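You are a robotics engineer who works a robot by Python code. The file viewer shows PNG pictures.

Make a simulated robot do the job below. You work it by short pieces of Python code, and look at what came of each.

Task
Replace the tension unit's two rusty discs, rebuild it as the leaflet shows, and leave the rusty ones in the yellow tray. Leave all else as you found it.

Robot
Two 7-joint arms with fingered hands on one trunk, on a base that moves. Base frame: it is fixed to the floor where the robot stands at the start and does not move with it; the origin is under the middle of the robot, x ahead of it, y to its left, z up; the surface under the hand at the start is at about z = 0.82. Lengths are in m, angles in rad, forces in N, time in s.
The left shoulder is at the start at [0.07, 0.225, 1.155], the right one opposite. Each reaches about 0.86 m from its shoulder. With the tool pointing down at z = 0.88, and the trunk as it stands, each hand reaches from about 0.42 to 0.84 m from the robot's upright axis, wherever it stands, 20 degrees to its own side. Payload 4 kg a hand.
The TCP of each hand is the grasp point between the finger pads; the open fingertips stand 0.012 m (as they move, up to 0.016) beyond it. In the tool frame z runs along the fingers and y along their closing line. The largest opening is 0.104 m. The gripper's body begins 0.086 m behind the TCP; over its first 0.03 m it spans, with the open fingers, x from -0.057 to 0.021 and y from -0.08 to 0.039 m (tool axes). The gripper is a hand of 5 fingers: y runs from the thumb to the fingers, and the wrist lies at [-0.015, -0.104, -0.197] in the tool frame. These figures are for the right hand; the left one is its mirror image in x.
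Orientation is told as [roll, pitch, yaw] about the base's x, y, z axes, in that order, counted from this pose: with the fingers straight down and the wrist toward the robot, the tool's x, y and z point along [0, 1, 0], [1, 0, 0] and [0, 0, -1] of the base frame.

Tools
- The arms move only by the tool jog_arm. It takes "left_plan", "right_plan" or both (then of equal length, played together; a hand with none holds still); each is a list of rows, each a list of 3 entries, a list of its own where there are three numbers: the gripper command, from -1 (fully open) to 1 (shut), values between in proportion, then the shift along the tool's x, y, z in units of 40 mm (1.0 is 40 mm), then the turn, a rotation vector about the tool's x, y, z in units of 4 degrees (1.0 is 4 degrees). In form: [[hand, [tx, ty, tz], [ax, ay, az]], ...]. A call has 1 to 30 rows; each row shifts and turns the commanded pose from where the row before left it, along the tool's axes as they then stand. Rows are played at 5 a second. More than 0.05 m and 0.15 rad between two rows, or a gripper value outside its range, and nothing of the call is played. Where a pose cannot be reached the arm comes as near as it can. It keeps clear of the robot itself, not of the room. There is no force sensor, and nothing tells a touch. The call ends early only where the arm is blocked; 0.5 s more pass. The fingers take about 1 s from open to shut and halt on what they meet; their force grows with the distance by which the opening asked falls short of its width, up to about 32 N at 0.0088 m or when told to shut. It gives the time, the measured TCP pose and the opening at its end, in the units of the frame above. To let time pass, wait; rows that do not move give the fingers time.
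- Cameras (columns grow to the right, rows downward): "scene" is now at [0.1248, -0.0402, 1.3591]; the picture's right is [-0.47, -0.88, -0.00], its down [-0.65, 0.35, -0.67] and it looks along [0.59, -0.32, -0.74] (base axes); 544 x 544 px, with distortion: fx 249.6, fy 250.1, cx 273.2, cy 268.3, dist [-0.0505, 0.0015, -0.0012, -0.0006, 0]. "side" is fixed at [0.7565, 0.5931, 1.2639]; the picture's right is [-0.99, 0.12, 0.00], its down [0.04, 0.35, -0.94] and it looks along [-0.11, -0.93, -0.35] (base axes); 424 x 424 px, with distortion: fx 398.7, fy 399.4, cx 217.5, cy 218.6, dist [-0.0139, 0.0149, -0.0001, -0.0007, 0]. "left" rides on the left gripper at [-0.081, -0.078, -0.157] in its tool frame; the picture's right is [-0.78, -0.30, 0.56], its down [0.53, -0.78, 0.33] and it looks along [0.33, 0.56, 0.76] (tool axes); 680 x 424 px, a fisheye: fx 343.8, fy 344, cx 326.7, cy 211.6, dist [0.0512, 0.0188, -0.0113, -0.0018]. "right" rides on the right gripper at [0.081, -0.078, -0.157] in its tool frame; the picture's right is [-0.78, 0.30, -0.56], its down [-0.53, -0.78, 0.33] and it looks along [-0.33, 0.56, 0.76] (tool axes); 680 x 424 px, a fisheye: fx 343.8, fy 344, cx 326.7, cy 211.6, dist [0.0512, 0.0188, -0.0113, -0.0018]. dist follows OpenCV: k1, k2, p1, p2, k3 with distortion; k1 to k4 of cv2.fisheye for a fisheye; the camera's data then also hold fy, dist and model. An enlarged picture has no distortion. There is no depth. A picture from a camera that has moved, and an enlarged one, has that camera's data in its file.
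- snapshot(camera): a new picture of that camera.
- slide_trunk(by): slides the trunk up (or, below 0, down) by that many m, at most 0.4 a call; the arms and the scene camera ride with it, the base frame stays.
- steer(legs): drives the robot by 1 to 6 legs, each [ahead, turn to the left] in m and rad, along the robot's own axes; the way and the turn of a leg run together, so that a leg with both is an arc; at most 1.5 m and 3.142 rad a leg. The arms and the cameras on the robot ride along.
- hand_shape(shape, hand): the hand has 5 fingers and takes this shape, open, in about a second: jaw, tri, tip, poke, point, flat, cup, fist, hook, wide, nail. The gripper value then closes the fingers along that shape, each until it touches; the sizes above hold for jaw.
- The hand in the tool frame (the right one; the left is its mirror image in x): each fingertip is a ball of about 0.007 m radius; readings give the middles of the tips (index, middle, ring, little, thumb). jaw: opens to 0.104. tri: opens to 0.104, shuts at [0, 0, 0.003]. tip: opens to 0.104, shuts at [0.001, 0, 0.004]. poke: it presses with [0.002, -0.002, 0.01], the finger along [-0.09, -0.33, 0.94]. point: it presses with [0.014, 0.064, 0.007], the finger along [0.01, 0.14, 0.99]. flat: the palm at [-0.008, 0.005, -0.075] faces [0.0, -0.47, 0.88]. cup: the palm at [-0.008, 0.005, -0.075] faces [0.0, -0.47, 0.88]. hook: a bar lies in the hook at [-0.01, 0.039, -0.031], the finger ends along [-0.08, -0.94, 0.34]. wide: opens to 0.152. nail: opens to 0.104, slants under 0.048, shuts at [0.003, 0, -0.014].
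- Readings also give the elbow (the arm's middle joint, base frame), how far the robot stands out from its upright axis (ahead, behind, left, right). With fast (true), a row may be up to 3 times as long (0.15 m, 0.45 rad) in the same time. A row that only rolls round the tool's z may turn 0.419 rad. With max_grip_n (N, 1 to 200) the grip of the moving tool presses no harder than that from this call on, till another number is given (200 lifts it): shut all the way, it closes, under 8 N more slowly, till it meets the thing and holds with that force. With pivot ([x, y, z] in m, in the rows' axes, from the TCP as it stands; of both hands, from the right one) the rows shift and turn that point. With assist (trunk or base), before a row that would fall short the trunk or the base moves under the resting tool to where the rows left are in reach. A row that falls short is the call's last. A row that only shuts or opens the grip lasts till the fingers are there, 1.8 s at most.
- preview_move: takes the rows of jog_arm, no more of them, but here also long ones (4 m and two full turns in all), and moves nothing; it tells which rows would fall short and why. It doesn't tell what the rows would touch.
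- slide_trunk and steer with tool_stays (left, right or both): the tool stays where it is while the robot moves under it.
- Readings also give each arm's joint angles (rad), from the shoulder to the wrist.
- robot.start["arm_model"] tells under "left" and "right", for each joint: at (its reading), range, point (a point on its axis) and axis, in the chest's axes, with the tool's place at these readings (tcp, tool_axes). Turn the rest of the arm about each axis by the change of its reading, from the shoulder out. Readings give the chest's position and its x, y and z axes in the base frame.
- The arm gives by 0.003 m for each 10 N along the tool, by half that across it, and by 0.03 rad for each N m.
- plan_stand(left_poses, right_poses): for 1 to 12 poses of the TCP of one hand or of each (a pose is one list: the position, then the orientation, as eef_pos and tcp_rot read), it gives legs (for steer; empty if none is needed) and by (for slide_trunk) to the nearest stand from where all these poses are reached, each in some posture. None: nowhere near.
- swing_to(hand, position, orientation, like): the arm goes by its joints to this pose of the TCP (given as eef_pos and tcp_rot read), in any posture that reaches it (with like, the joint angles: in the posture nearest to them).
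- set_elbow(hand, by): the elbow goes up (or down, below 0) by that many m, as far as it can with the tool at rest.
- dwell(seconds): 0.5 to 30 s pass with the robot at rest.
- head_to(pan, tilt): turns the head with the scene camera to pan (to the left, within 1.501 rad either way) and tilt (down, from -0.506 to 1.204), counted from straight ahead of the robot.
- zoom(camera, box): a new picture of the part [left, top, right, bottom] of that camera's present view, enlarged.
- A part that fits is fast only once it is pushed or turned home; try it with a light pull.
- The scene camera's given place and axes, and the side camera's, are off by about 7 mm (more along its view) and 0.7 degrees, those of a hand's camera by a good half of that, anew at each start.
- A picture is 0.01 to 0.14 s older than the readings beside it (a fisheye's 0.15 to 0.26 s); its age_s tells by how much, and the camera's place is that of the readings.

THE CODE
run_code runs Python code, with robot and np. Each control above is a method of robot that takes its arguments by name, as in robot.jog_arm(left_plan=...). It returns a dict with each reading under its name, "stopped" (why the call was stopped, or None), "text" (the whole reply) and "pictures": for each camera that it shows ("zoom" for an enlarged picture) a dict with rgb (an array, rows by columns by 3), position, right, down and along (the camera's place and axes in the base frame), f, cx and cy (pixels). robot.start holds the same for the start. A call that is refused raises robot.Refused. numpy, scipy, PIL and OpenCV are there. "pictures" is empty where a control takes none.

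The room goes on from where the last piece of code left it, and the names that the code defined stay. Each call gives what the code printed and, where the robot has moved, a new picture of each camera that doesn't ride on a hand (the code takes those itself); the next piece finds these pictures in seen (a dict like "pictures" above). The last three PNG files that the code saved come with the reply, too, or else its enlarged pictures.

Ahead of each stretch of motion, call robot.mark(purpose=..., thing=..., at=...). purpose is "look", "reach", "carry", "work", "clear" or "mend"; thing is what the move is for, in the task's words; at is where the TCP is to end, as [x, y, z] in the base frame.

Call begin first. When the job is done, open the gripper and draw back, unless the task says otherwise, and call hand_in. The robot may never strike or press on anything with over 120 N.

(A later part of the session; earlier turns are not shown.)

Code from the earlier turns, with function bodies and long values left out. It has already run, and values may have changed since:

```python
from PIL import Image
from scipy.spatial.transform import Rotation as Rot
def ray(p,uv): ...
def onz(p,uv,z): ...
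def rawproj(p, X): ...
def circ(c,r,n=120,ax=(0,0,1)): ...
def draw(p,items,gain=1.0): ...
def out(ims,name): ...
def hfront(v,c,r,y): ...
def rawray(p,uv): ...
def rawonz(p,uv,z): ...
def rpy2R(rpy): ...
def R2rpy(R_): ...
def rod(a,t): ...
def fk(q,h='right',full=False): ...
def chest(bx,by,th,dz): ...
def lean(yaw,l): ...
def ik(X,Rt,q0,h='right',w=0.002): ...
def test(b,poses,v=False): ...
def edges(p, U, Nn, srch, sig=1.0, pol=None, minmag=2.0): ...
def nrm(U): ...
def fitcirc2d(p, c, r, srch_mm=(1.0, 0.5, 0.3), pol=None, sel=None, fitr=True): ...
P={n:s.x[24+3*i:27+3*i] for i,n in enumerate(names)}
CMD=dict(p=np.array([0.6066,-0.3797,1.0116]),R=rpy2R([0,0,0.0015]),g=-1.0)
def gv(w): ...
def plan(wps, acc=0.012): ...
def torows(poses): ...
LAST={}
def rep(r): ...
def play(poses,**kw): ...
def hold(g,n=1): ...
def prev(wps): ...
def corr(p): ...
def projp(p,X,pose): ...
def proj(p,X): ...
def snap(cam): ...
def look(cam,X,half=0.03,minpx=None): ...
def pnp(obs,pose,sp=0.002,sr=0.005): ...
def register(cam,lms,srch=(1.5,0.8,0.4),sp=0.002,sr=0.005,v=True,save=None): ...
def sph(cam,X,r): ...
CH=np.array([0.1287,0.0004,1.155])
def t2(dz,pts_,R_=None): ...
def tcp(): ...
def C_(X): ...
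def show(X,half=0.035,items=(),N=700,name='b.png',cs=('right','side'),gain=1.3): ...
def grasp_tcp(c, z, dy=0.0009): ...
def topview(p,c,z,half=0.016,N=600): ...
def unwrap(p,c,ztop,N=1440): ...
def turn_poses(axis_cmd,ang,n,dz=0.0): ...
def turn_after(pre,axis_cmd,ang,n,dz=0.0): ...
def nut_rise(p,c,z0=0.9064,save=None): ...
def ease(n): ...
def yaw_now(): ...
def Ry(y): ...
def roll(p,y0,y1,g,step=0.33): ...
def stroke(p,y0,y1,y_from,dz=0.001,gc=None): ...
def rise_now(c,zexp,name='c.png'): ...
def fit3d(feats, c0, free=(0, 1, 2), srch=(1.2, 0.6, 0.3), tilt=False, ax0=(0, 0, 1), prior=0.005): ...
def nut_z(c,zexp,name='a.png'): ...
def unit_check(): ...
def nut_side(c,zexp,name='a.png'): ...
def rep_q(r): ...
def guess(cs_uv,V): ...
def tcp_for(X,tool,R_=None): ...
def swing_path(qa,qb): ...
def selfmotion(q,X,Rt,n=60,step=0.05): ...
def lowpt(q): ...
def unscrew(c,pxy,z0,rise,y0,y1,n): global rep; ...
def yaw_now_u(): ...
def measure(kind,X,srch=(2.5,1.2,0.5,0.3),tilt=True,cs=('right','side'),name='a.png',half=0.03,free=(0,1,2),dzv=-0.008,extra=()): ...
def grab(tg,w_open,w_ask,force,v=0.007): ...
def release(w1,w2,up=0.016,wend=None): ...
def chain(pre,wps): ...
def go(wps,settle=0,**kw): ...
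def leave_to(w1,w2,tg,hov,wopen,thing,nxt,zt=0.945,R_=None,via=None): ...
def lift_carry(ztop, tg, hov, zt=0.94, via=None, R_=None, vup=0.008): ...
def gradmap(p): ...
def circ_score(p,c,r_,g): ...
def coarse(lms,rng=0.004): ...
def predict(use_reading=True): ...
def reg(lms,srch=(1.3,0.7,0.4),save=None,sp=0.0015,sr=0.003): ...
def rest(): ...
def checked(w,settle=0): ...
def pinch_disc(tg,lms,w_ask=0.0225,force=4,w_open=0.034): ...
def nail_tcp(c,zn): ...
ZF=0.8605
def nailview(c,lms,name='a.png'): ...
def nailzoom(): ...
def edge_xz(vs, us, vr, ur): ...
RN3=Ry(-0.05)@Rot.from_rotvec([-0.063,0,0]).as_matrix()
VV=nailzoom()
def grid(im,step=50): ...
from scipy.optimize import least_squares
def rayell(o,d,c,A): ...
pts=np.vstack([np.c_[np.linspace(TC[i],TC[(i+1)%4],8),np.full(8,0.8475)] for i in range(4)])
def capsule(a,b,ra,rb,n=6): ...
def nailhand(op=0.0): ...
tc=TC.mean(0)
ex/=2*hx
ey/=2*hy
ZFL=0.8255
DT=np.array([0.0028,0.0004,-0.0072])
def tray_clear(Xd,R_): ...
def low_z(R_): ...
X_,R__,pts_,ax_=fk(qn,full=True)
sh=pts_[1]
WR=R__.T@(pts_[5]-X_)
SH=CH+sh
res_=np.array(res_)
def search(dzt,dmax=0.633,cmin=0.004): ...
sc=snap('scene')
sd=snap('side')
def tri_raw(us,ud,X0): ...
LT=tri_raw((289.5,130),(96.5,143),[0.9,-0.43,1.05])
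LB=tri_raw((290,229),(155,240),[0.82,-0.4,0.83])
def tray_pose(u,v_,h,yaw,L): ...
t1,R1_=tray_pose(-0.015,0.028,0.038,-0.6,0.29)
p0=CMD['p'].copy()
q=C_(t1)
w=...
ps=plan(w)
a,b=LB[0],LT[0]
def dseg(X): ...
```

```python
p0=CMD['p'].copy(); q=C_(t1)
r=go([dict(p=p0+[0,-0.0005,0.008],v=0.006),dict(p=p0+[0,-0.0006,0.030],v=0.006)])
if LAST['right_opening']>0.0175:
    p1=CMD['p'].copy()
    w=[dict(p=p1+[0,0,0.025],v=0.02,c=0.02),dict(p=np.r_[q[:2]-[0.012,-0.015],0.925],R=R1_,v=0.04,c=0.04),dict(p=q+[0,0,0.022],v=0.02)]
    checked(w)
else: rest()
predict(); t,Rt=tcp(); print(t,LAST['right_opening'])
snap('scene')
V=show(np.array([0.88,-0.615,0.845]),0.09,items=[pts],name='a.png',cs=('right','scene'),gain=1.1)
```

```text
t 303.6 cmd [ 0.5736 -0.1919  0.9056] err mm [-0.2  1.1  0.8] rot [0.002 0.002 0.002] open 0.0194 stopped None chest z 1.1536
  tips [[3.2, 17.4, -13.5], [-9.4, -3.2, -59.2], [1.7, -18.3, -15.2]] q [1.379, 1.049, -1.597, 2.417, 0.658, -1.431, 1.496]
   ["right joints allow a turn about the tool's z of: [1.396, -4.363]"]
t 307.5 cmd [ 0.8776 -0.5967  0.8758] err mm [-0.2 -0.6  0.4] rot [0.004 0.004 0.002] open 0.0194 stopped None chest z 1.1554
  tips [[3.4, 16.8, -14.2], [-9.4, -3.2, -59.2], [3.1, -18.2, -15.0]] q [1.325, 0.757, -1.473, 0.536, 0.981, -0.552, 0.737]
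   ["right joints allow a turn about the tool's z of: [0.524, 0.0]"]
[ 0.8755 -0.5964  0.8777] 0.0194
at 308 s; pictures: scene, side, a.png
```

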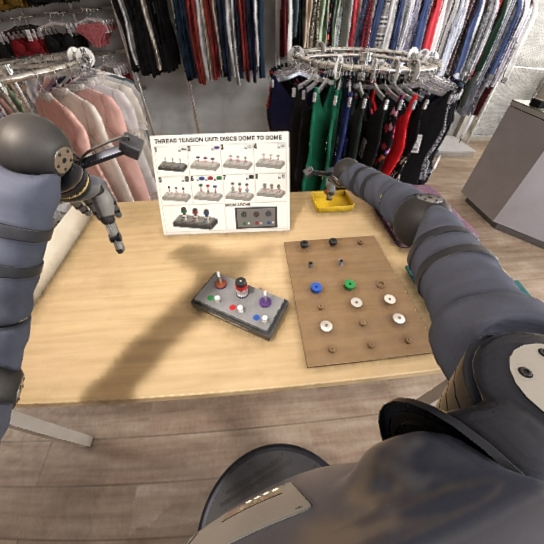

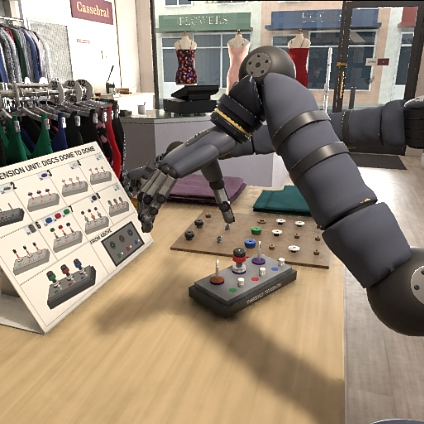

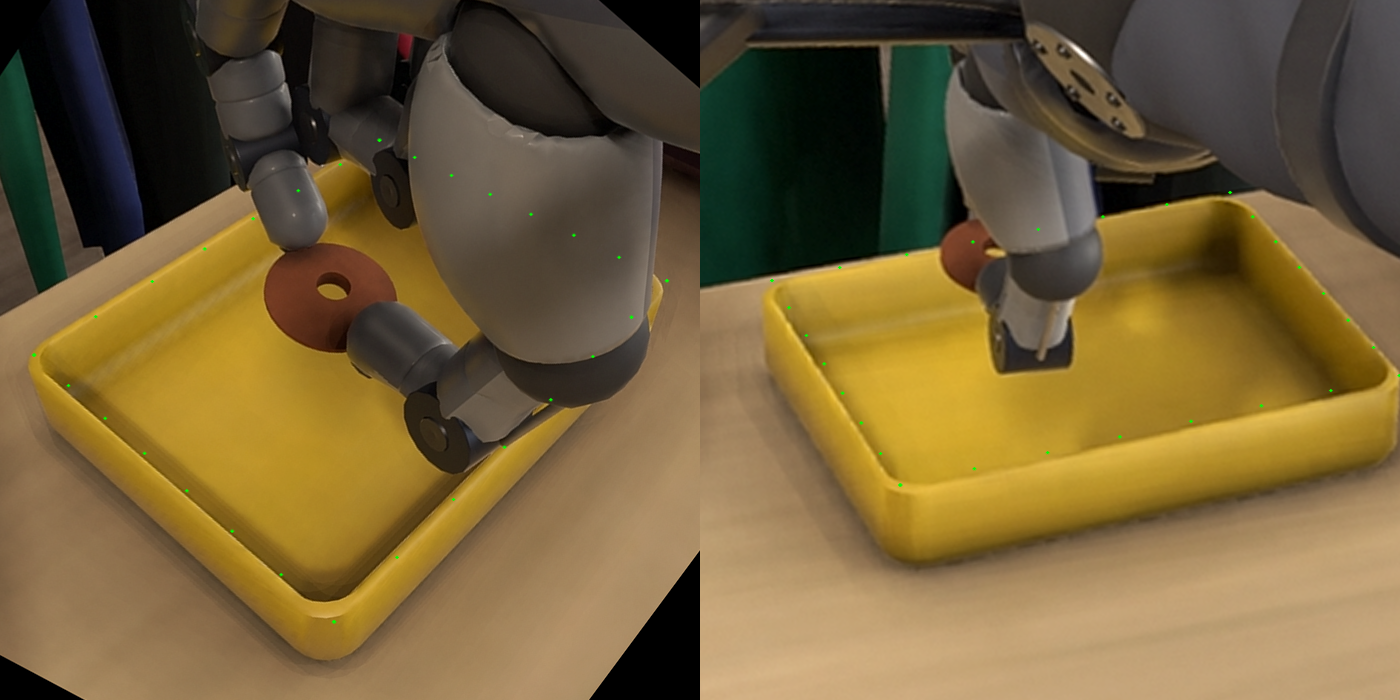

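```python
q=C_(t1)+[0,0,-0.002]
ps=plan([dict(p=q,v=0.01)]); 
pv=robot.preview_move(right_plan=torows(ps))['text']; print(pv[:200]); assert pv.startswith('every')
play(ps)
robot.mark(purpose='clear',thing='rusty disc',at=(t1+[0,0,0.05]).tolist())
play([(q,R1_,gv(0.027)),(q,R1_,gv(0.034)),(q,R1_,gv(0.034))])
XG=np.r_[P['G'][:2],ZF]
tgG=XG-RN3@np.array([0.0021,0.0012,-0.006]); tgG[2]=0.8546
qG=tgG-np.array([-0.0018,0.0003,0.0024])
robot.mark(purpose='reach',thing='rusty disc',at=tgG.tolist())
w=[dict(p=q+[-0.012,0.008,0.055],v=0.025,c=0.03),dict(p=[0.73,-0.38,0.96],v=0.045,c=0.08),dict(p=np.r_[qG[:2],0.965],R=RN3,v=0.045,c=0.025),dict(p=np.r_[qG[:2],0.918],g=gv(0.032),v=0.015)]
checked(w)
reg(['g','r','G','R'])
t,Rt=tcp(); print('post tip in tool',np.round(Rt.T@(P['G']-t)*1000,1),'miss',np.round((tgG-t)[:2]*1000,1))
f=measure('low',np.r_[P['G'][:2],ZF+0.0012],tilt=False,name='a.png',half=0.03,dzv=0.005); print('disc off post',np.round((f['c']-P['G'])[:2]*1000,2))
snap('scene'); V=show(np.array([0.88,-0.615,0.835]),0.09,name='b.png',cs=('scene',),gain=1.1)
```

```text
every row is in reach
right fingertips at the last pose, as now bent (base frame): [[0.89, -0.6, 0.872], [0.857, -0.593, 0.909], [0.846, -0.605, 0.914], [0.836, -0.613, 0.918], [0.862, -0.581, 0.863]]
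t 309.3 cmd [ 0.878  -0.5966  0.8525] err mm [ 2.3  1.6 -0.7] rot [0.003 0.002 0.002] open 0.0194 stopped None chest z 1.1554
  tips [[3.4, 16.8, -14.2], [-9.4, -3.2, -59.2], [3.1, -18.2, -15.0]] q [1.283, 0.698, -1.45, 0.428, 1.014, -0.492, 0.682]
   ["right joints allow a turn about the tool's z of: [0.349, 0.0]"]
t 311.1 cmd [ 0.878  -0.5966  0.8525] err mm [ 2.2  1.3 -0.3] rot [0.003 0.002 0.002] open 0.0337 stopped None chest z 1.1554
  tips [[2.0, 23.8, -13.5], [-8.9, -4.3, -46.8], [2.8, -25.1, -15.7]] q [1.285, 0.698, -1.45, 0.428, 1.014, -0.492, 0.682]
   ["right joints allow a turn about the tool's z of: [0.349, 0.0]"]
t 315.5 cmd [ 0.676  -0.1158  0.918 ] err mm [0.3 1.9 1.6] rot [ 0.003 -0.002  0.004] open 0.0329 stopped None chest z 1.1471
  tips [[2.0, 23.8, -13.5], [-8.9, -4.3, -46.8], [2.6, -23.7, -15.0]] q [1.456, 0.691, -1.56, 2.018, 0.761, -1.428, 1.433]
   ["right joints allow a turn about the tool's z of: [1.745, -4.014]"]
right shift mm [-0.47 -0.69 -0.72] rot mrad [ 2.6 -2.2  0.8] {'g': 0.07, 'r': 0.04, 'G': 0.05, 'R': 0.01}
  true tcp [ 0.674  -0.1138  0.9198] off [-2.06  1.98  1.75] dR mrad [ 4.1 -2.7  2.3] coarse [ 0.  -0.4]
post tip in tool [ 0.4  0.3 13.2] miss [ 0.3 -1.7]
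low at [ 0.6751 -0.1133  0.862 ] tilt deg [0. 0.] in tool mm [ 0.3 -2.7 57.7] ['39/42', '64/66', '29/33', '21/46', '68/81', '16/26']
disc off post [-0.04  0.08]
at 316 s; pictures: scene, side, a.png, b.png
```

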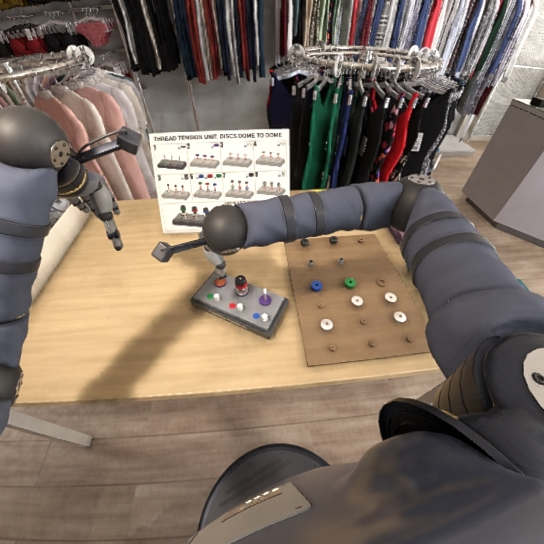

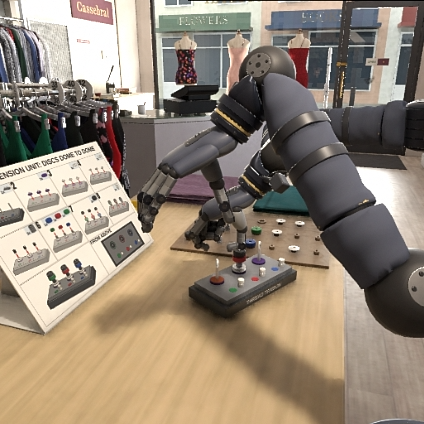

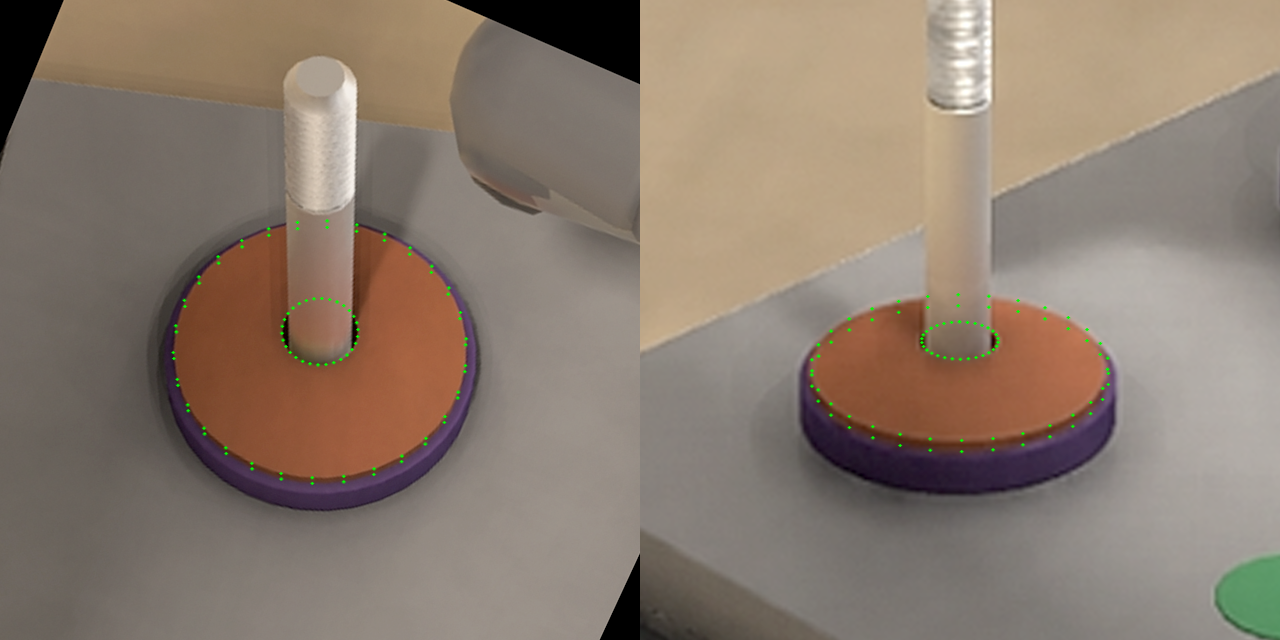

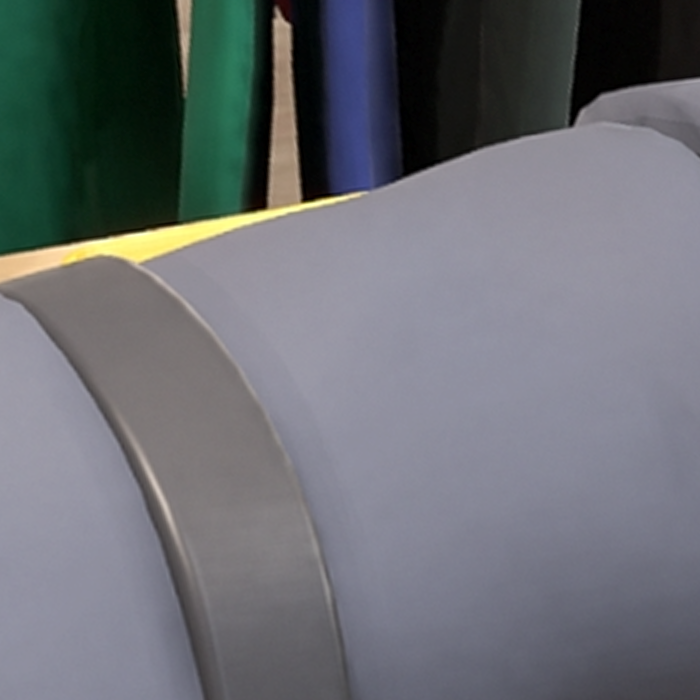

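```python
tgG[2]=0.8548
qG=tgG-np.array([-0.0016,0.0015,0.0022])
w=[dict(p=qG+[0,0,0.04],g=gv(0.031),v=0.014),dict(p=qG+[0,0,0.009],g=gv(0.031),v=0.012),dict(p=qG+[0,0,0.0008],g=gv(0.0275),v=0.004)]
checked(w)
v,v2=nailview(P['G'],['g','r','G','R']); print(LAST['right_opening'],LAST['right_fingertips'])
```

```text
t 318.0 cmd [ 0.6758 -0.117   0.8534] err mm [-0.2  1.3  1.7] rot [ 0.004 -0.002  0.004] open 0.0278 stopped None chest z 1.1565
  tips [[1.6, 20.6, -14.1], [-8.9, -4.3, -46.8], [1.9, -22.0, -16.1]] q [1.312, 0.682, -1.621, 1.967, 0.59, -1.339, 1.484]
   ["right joints allow a turn about the tool's z of: [1.745, -4.014]"]
right shift mm [-0.29 -0.44 -0.16] rot mrad [ 2.1 -2.6  0.2] {'g': 0.1, 'r': 0.1, 'G': 0.06, 'R': 0.05}
  true tcp [ 0.6729 -0.1154  0.856 ] off [-2.95  1.58  2.6 ] dR mrad [ 3.6 -3.1  1.7] coarse [1.  0.2]
post in tool [ 2.1  2.5 -4.3]
0.0273 [[0.0019, 0.0213, -0.0143], [-0.0089, -0.0043, -0.0468], [-0.0252, -0.0067, -0.0549], [-0.0358, -0.0084, -0.0618], [0.0022, -0.021, -0.0151]]
at 318 s; pictures: scene, side, a.png
```

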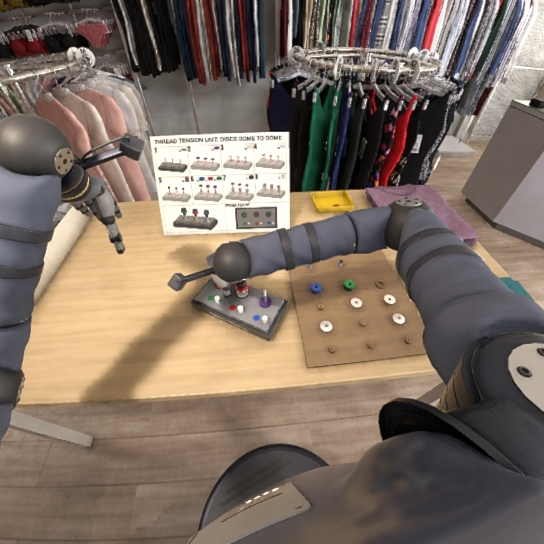

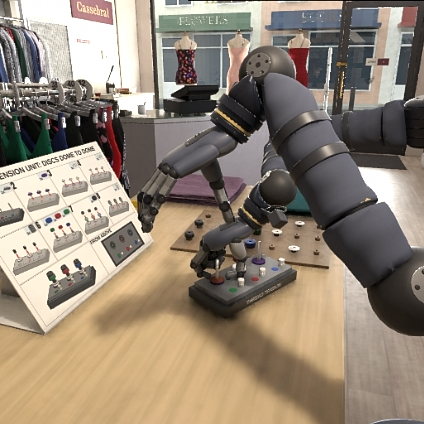

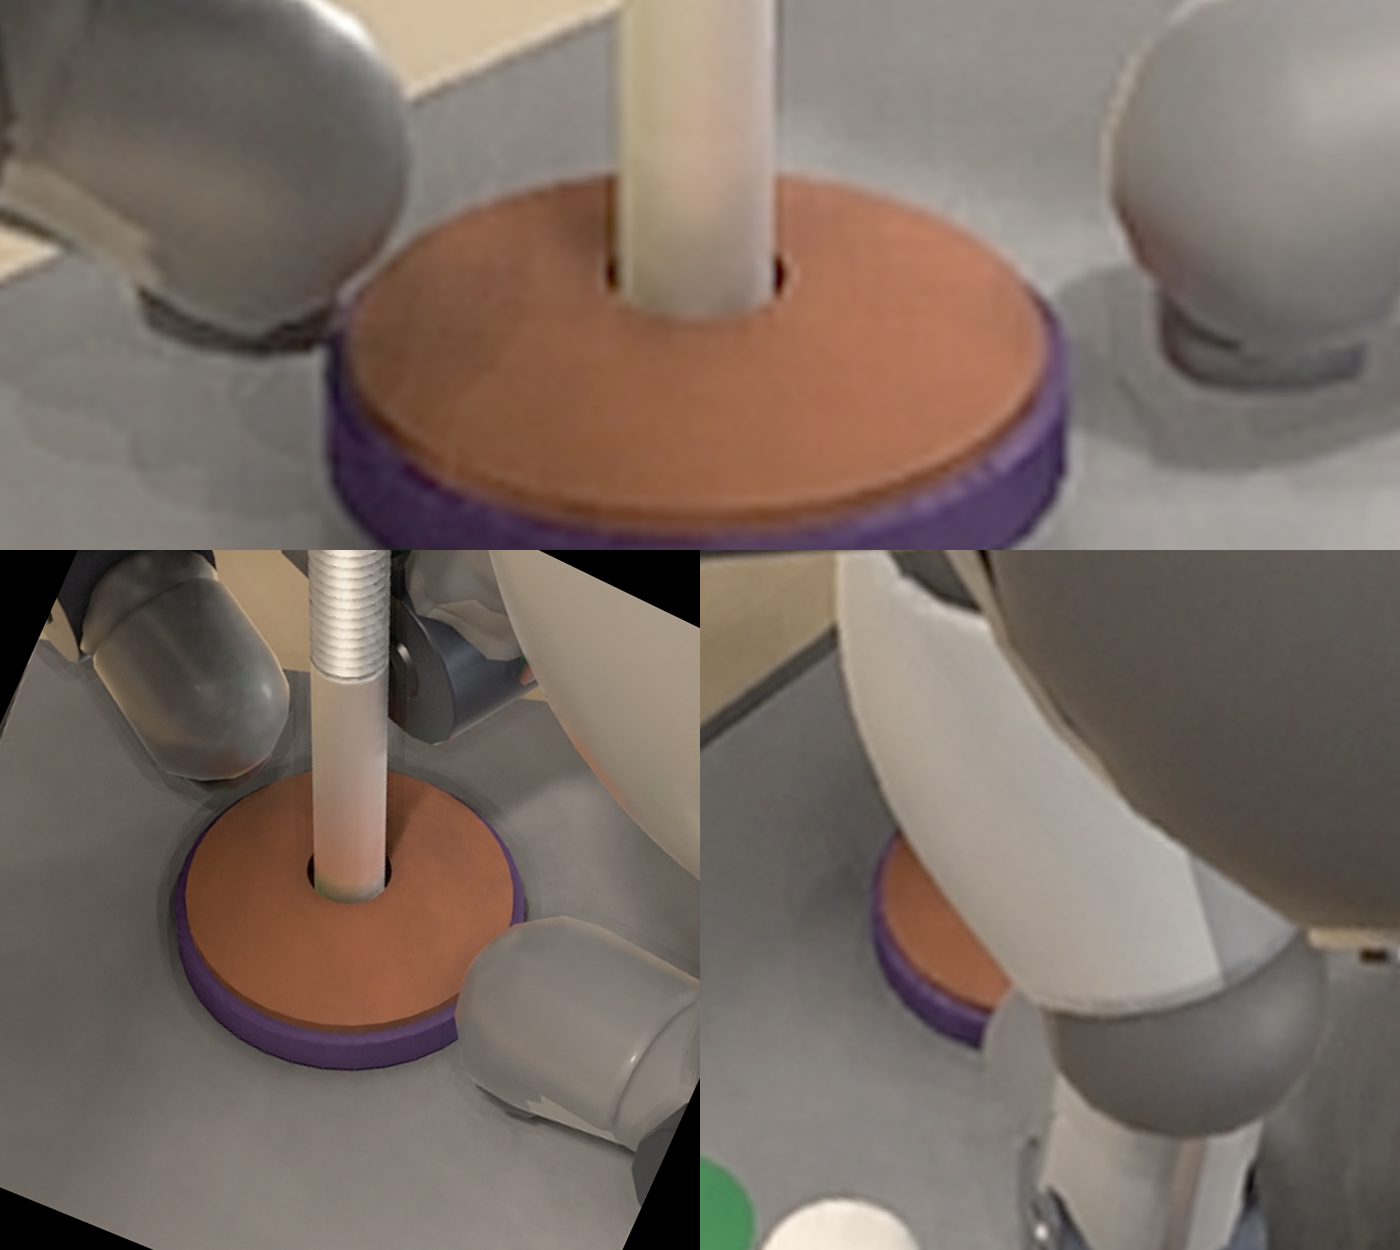

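```python
VVb=VV
VV=nailzoom()
im=np.array(Image.open('a.png')); Image.fromarray(grid(im)).save('a.png')
```

```text
at 318 s; pictures: a.png
```

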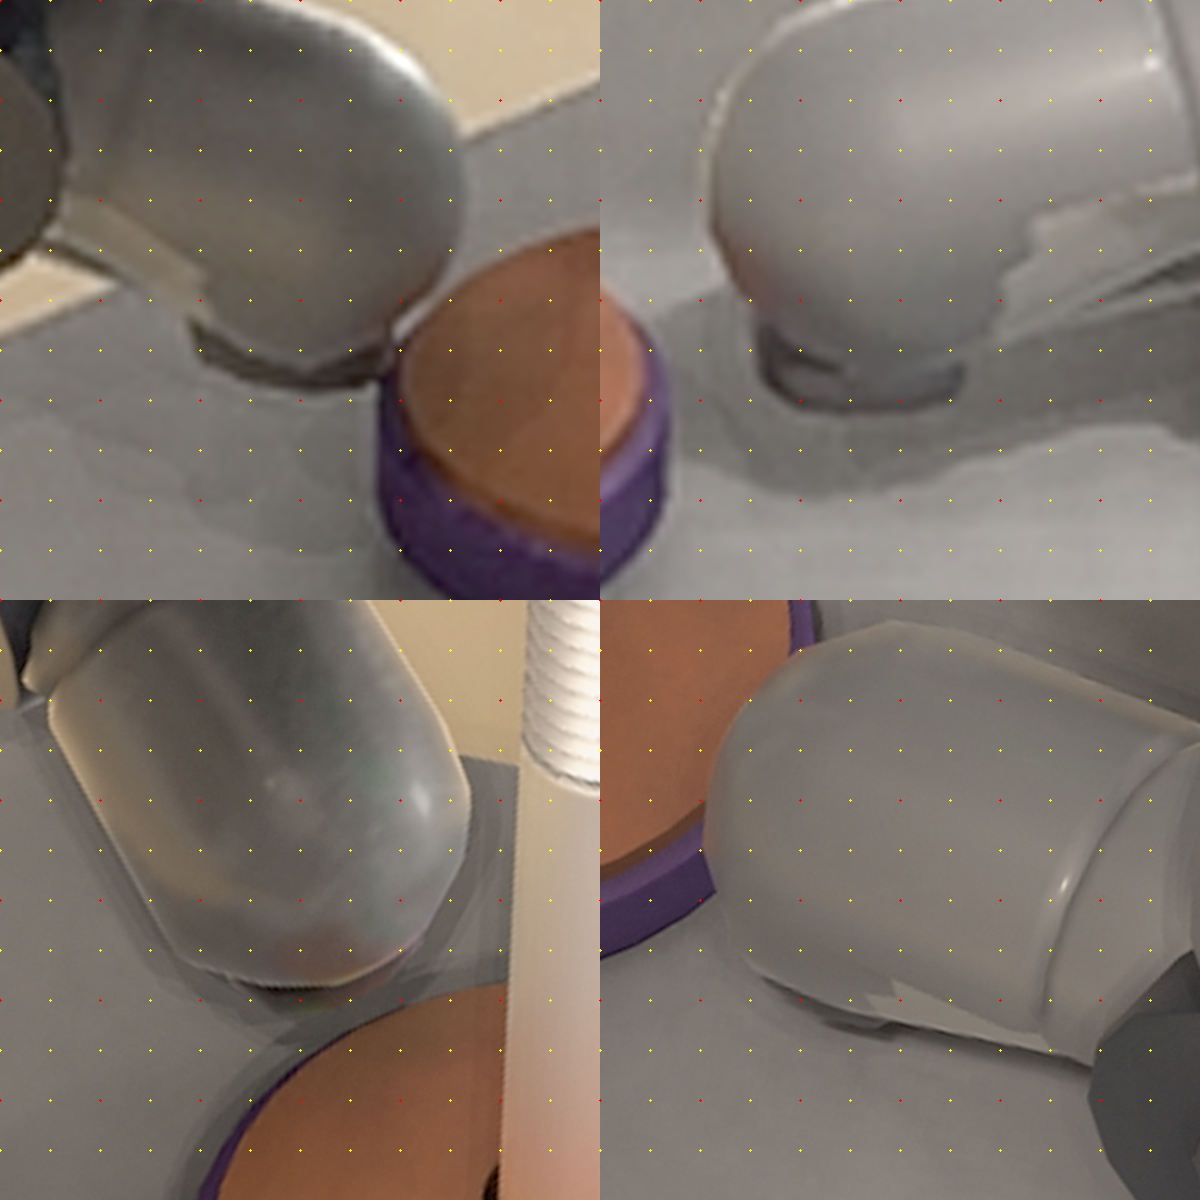

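```python
obs2={0:dict(bs=[(400,52),(435,90),(460,150),(467,195),(452,255),(425,295),(392,322),(312,368)],
            bh=[(465,170),(471,205),(462,255),(438,305),(412,348),(372,372),(325,388),(260,384),(190,360)],
            ns=[(190,318),(198,345),(225,367),(265,385),(320,393),(365,388),(392,345)],
            nh=[(245,387),(290,411),(332,407),(382,388),(408,360)]),
     1:dict(bs=[(150,50),(116,115),(106,175),(116,240),(150,303),(205,348),(275,372)],
            bh=[(292,20),(200,50),(145,100),(112,165),(103,240),(120,300),(150,365)],
            ns=[(155,325),(158,360),(180,398),(225,412),(280,411),(340,403),(362,387),(365,360)],nh=[])}
t,Rt=tcp(); tips=t+np.array(LAST['right_fingertips'])[[0,4]]@Rt.T
for k in (0,1):
    rb=[ray(VV[k][0],u) for u in obs2[k]['bs']]+[ray(VV[k][1],u) for u in obs2[k]['bh']]
    f=least_squares(lambda x:[rayell(o,d,tips[k]+x[:3]/1000,np.eye(3)/(x[3]/1000))*1000 for o,d in rb],[0,0,0,7.])
    cb=tips[k]+f.x[:3]/1000
    print('ball',k,'tool',np.round(Rt.T@(cb-t)*1000,2),'r',round(f.x[3],2),'over felt',round((cb[2]-0.8608)*1000,2),'rms',np.round(np.std(f.fun),2))
```

```text
ball 0 tool [  2.01  21.73 -13.34] r 7.09 over felt 9.95 rms 0.14
ball 1 tool [  2.14 -21.37 -14.64] r 7.99 over felt 8.41 rms 0.1
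at 318 s; pictures: none, as the robot has not moved
```

```python
p=CMD['p']+[0.0005,0.0001,-0.0015]
play([(p,CMD['R'],CMD['g'])]); rest()
v,v2=nailview(P['G'],['g','r','G','R'],'b.png'); t,Rt=tcp()
if abs(t[2]-0.8545)<0.0005:
    p=CMD['p']+[0.0003,0.0,-0.0005-(t[2]-0.8545)]
    play([(p,CMD['R'],gv(0.02)),(p,CMD['R'],gv(0.014)),(p,CMD['R'],gv(0.014))],max_grip_n=6); rest()
    v,v2=nailview(P['G'],['g','r','G','R']); print(LAST['right_opening'],LAST['right_fingertips'])
```

```text
t 319.0 cmd [ 0.6763 -0.1169  0.8519] err mm [0.5 0.4 1.7] rot [ 0.001 -0.001  0.004] open 0.0273 stopped None chest z 1.1565
  tips [[1.9, 21.3, -14.3], [-8.9, -4.3, -46.8], [2.2, -21.0, -15.1]] q [1.311, 0.681, -1.621, 1.962, 0.586, -1.335, 1.482]
   ["right joints allow a turn about the tool's z of: [1.745, -3.84]"]
right shift mm [ 0.01 -0.38 -0.19] rot mrad [ 2.4 -0.3 -0. ] {'g': 0.03, 'G': 0.05, 'R': 0.03}
  true tcp [ 0.6737 -0.1156  0.8543] off [-2.67  1.25  2.42] dR mrad [ 3.9 -0.8  1.5] coarse [ 0.6 -0.2]
post in tool [ 2.3  1.8 -6.1]
t 321.2 cmd [ 0.6766 -0.1169  0.8516] err mm [-0.   0.4  2.7] rot [ 0.002 -0.004  0.004] open 0.0175 stopped None chest z 1.1565
  tips [[3.4, 15.5, -15.4], [-8.7, -3.0, -54.5], [3.0, -17.4, -14.7]] q [1.311, 0.682, -1.621, 1.962, 0.586, -1.333, 1.48]
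   ["right joints allow a turn about the tool's z of: [1.745, -3.84]"]
right shift mm [-0.06 -0.36  0.2 ] rot mrad [ 2.  -0.8 -0.7] {'g': 0.02, 'G': 0.05, 'R': 0.02}
  true tcp [ 0.6739 -0.1159  0.8552] off [-2.72  0.99  3.6 ] dR mrad [ 3.5 -1.3  0.8] coarse [ 0.4 -0.2]
post in tool [ 2.5  1.5 -5.2]
0.0174 [[0.0034, 0.0155, -0.0154], [-0.0095, -0.0032, -0.0561], [-0.0252, -0.0062, -0.0614], [-0.0364, -0.0065, -0.0679], [0.0028, -0.0159, -0.0153]]
at 322 s; pictures: scene, side, b.png, a.png
```

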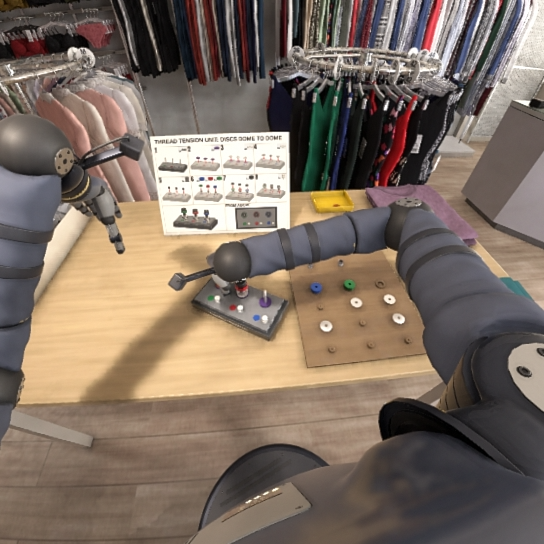

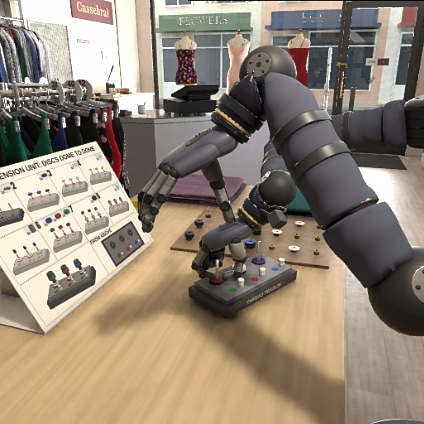

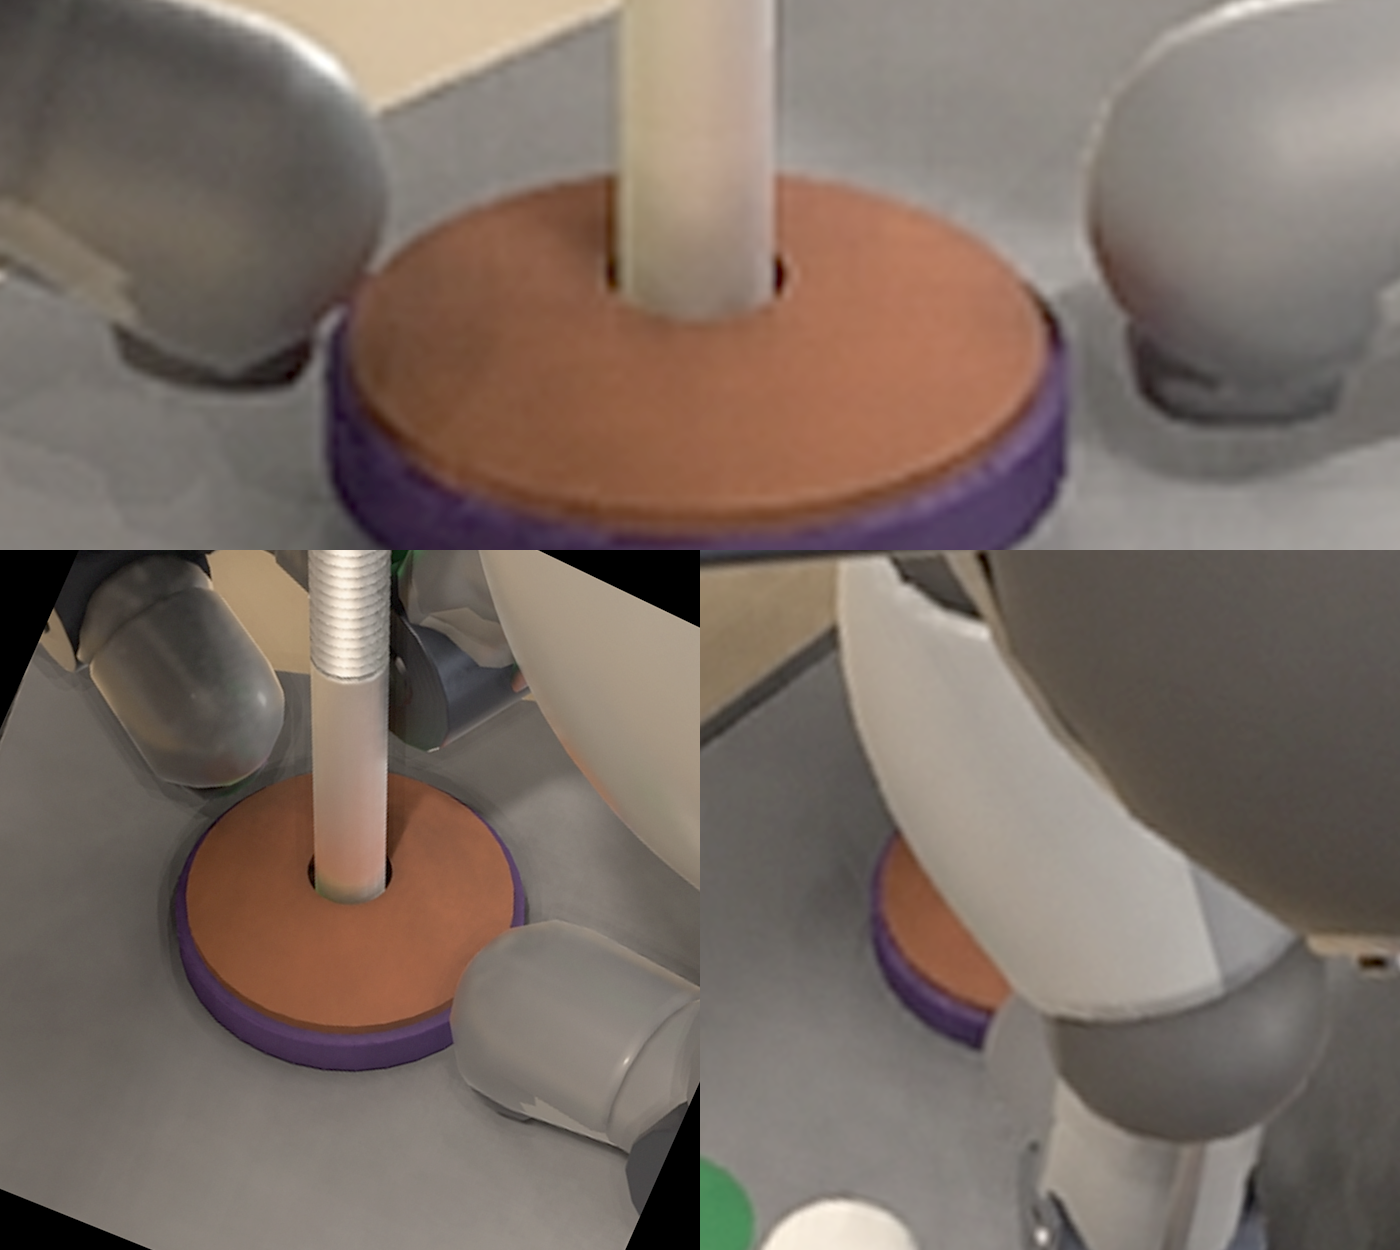

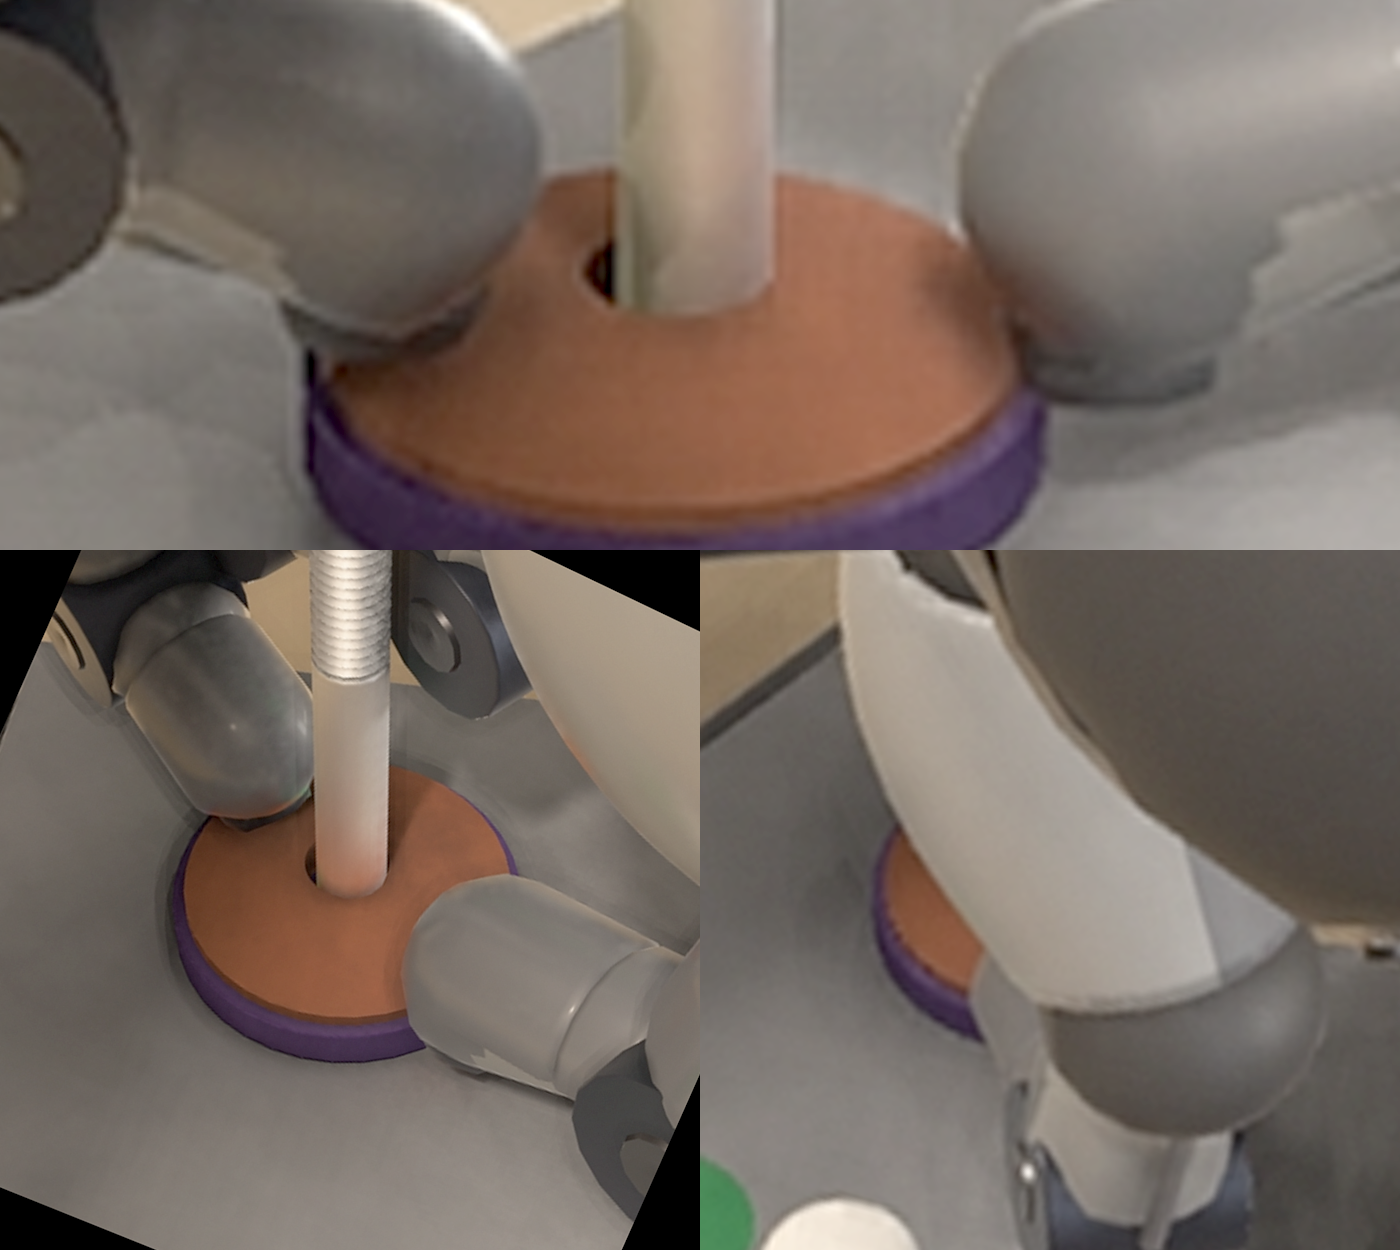

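```python
robot.mark(purpose='mend',thing='rusty disc',at=tgG.tolist())
RN4=Ry(-0.05)@Rot.from_rotvec([-0.046,0,0]).as_matrix()
p=CMD['p']+[0,0.0002,-0.0003]
play([(CMD['p'],CMD['R'],gv(0.0268)),(CMD['p'],CMD['R'],gv(0.0268)),(p,RN4,gv(0.0268))]); rest()
v,v2=nailview(P['G'],['g','r','G','R']); print(LAST['right_opening'],LAST['right_fingertips'])
```

```text
t 323.4 cmd [ 0.6766 -0.1167  0.8513] err mm [-0.9  0.1  0.8] rot [0.002 0.003 0.003] open 0.0267 stopped None chest z 1.1565
  tips [[2.0, 19.1, -14.7], [-9.9, -3.9, -47.3], [1.6, -21.0, -14.8]] q [1.314, 0.679, -1.616, 1.951, 0.614, -1.333, 1.466]
   ["right joints allow a turn about the tool's z of: [1.92, -3.84]"]
right shift mm [-0.01 -0.2   0.44] rot mrad [1.7 0.5 1.1] {'g': 0.03, 'G': 0.05, 'R': 0.03}
  true tcp [ 0.6737 -0.1156  0.854 ] off [-2.96  1.02  2.72] dR mrad [ 3.2 -0.   2.6] coarse [ 0.  -0.4]
post in tool [ 2.3  1.7 -6.4]
0.0267 [[0.002, 0.0191, -0.0147], [-0.0099, -0.0039, -0.0473], [-0.0252, -0.0073, -0.0556], [-0.0362, -0.0077, -0.062], [0.0016, -0.021, -0.0148]]
at 324 s; pictures: scene, side, a.png
```

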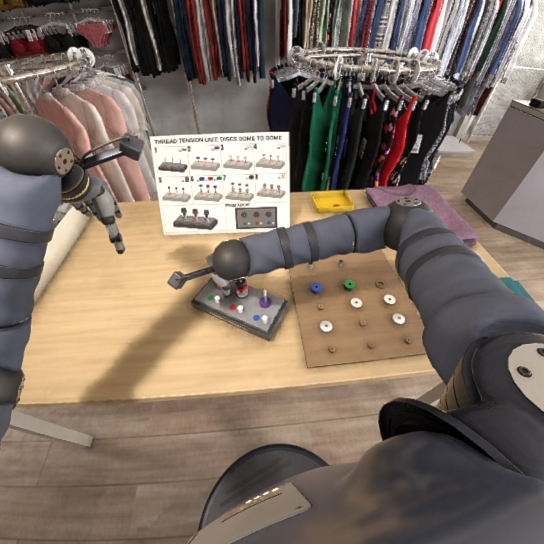

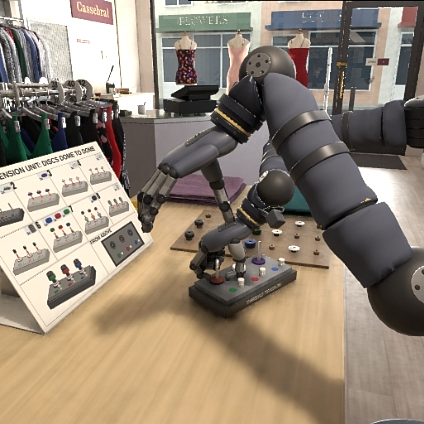

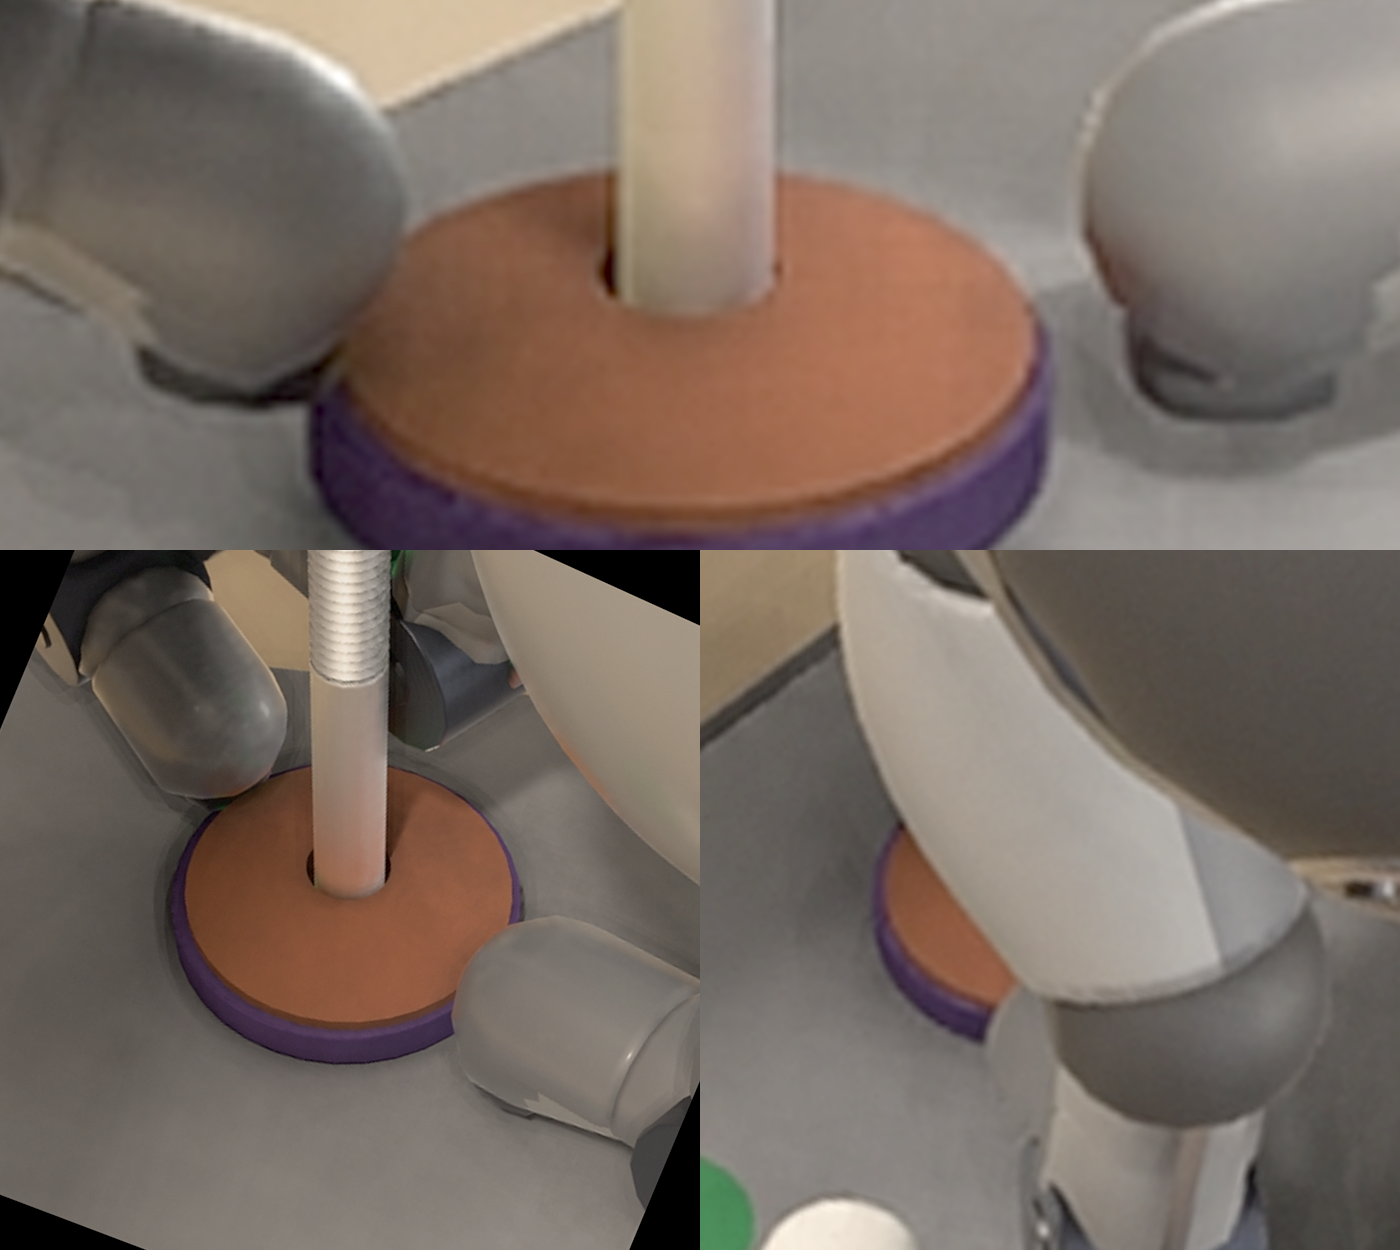

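```python
p=CMD['p']+[0.0,0.0,-0.0006]
play([(p,CMD['R'],CMD['g']),(p,CMD['R'],gv(0.02)),(p,CMD['R'],gv(0.014)),(p,CMD['R'],gv(0.014))],max_grip_n=6); rest()
v,v2=nailview(P['G'],['g','r','G','R']); print(LAST['right_opening'],LAST['right_fingertips'])
```

```text
t 325.4 cmd [ 0.6766 -0.1167  0.8507] err mm [-0.5  0.3  2.5] rot [-0.    -0.002  0.003] open 0.0196 stopped None chest z 1.1565
  tips [[2.7, 15.9, -14.9], [-9.2, -3.8, -57.1], [2.2, -16.8, -15.0]] q [1.312, 0.675, -1.616, 1.95, 0.613, -1.333, 1.468]
   ["right joints allow a turn about the tool's z of: [1.92, -3.84]"]
right shift mm [-0.24 -0.13  0.38] rot mrad [ 1.4 -0.7 -0.7] {'g': 0.02, 'G': 0.03, 'R': 0.01}
  true tcp [ 0.6741 -0.1149  0.8544] off [-2.56  1.8   3.7 ] dR mrad [ 2.9 -1.2  0.8] coarse [-0.4 -1. ]
post in tool [ 1.5  1.3 -6.1]
0.0196 [[0.0027, 0.0159, -0.0149], [-0.0092, -0.0038, -0.0571], [-0.0251, -0.0059, -0.0627], [-0.0359, -0.0075, -0.0677], [0.0022, -0.0168, -0.015]]
at 326 s; pictures: scene, side, a.png
```

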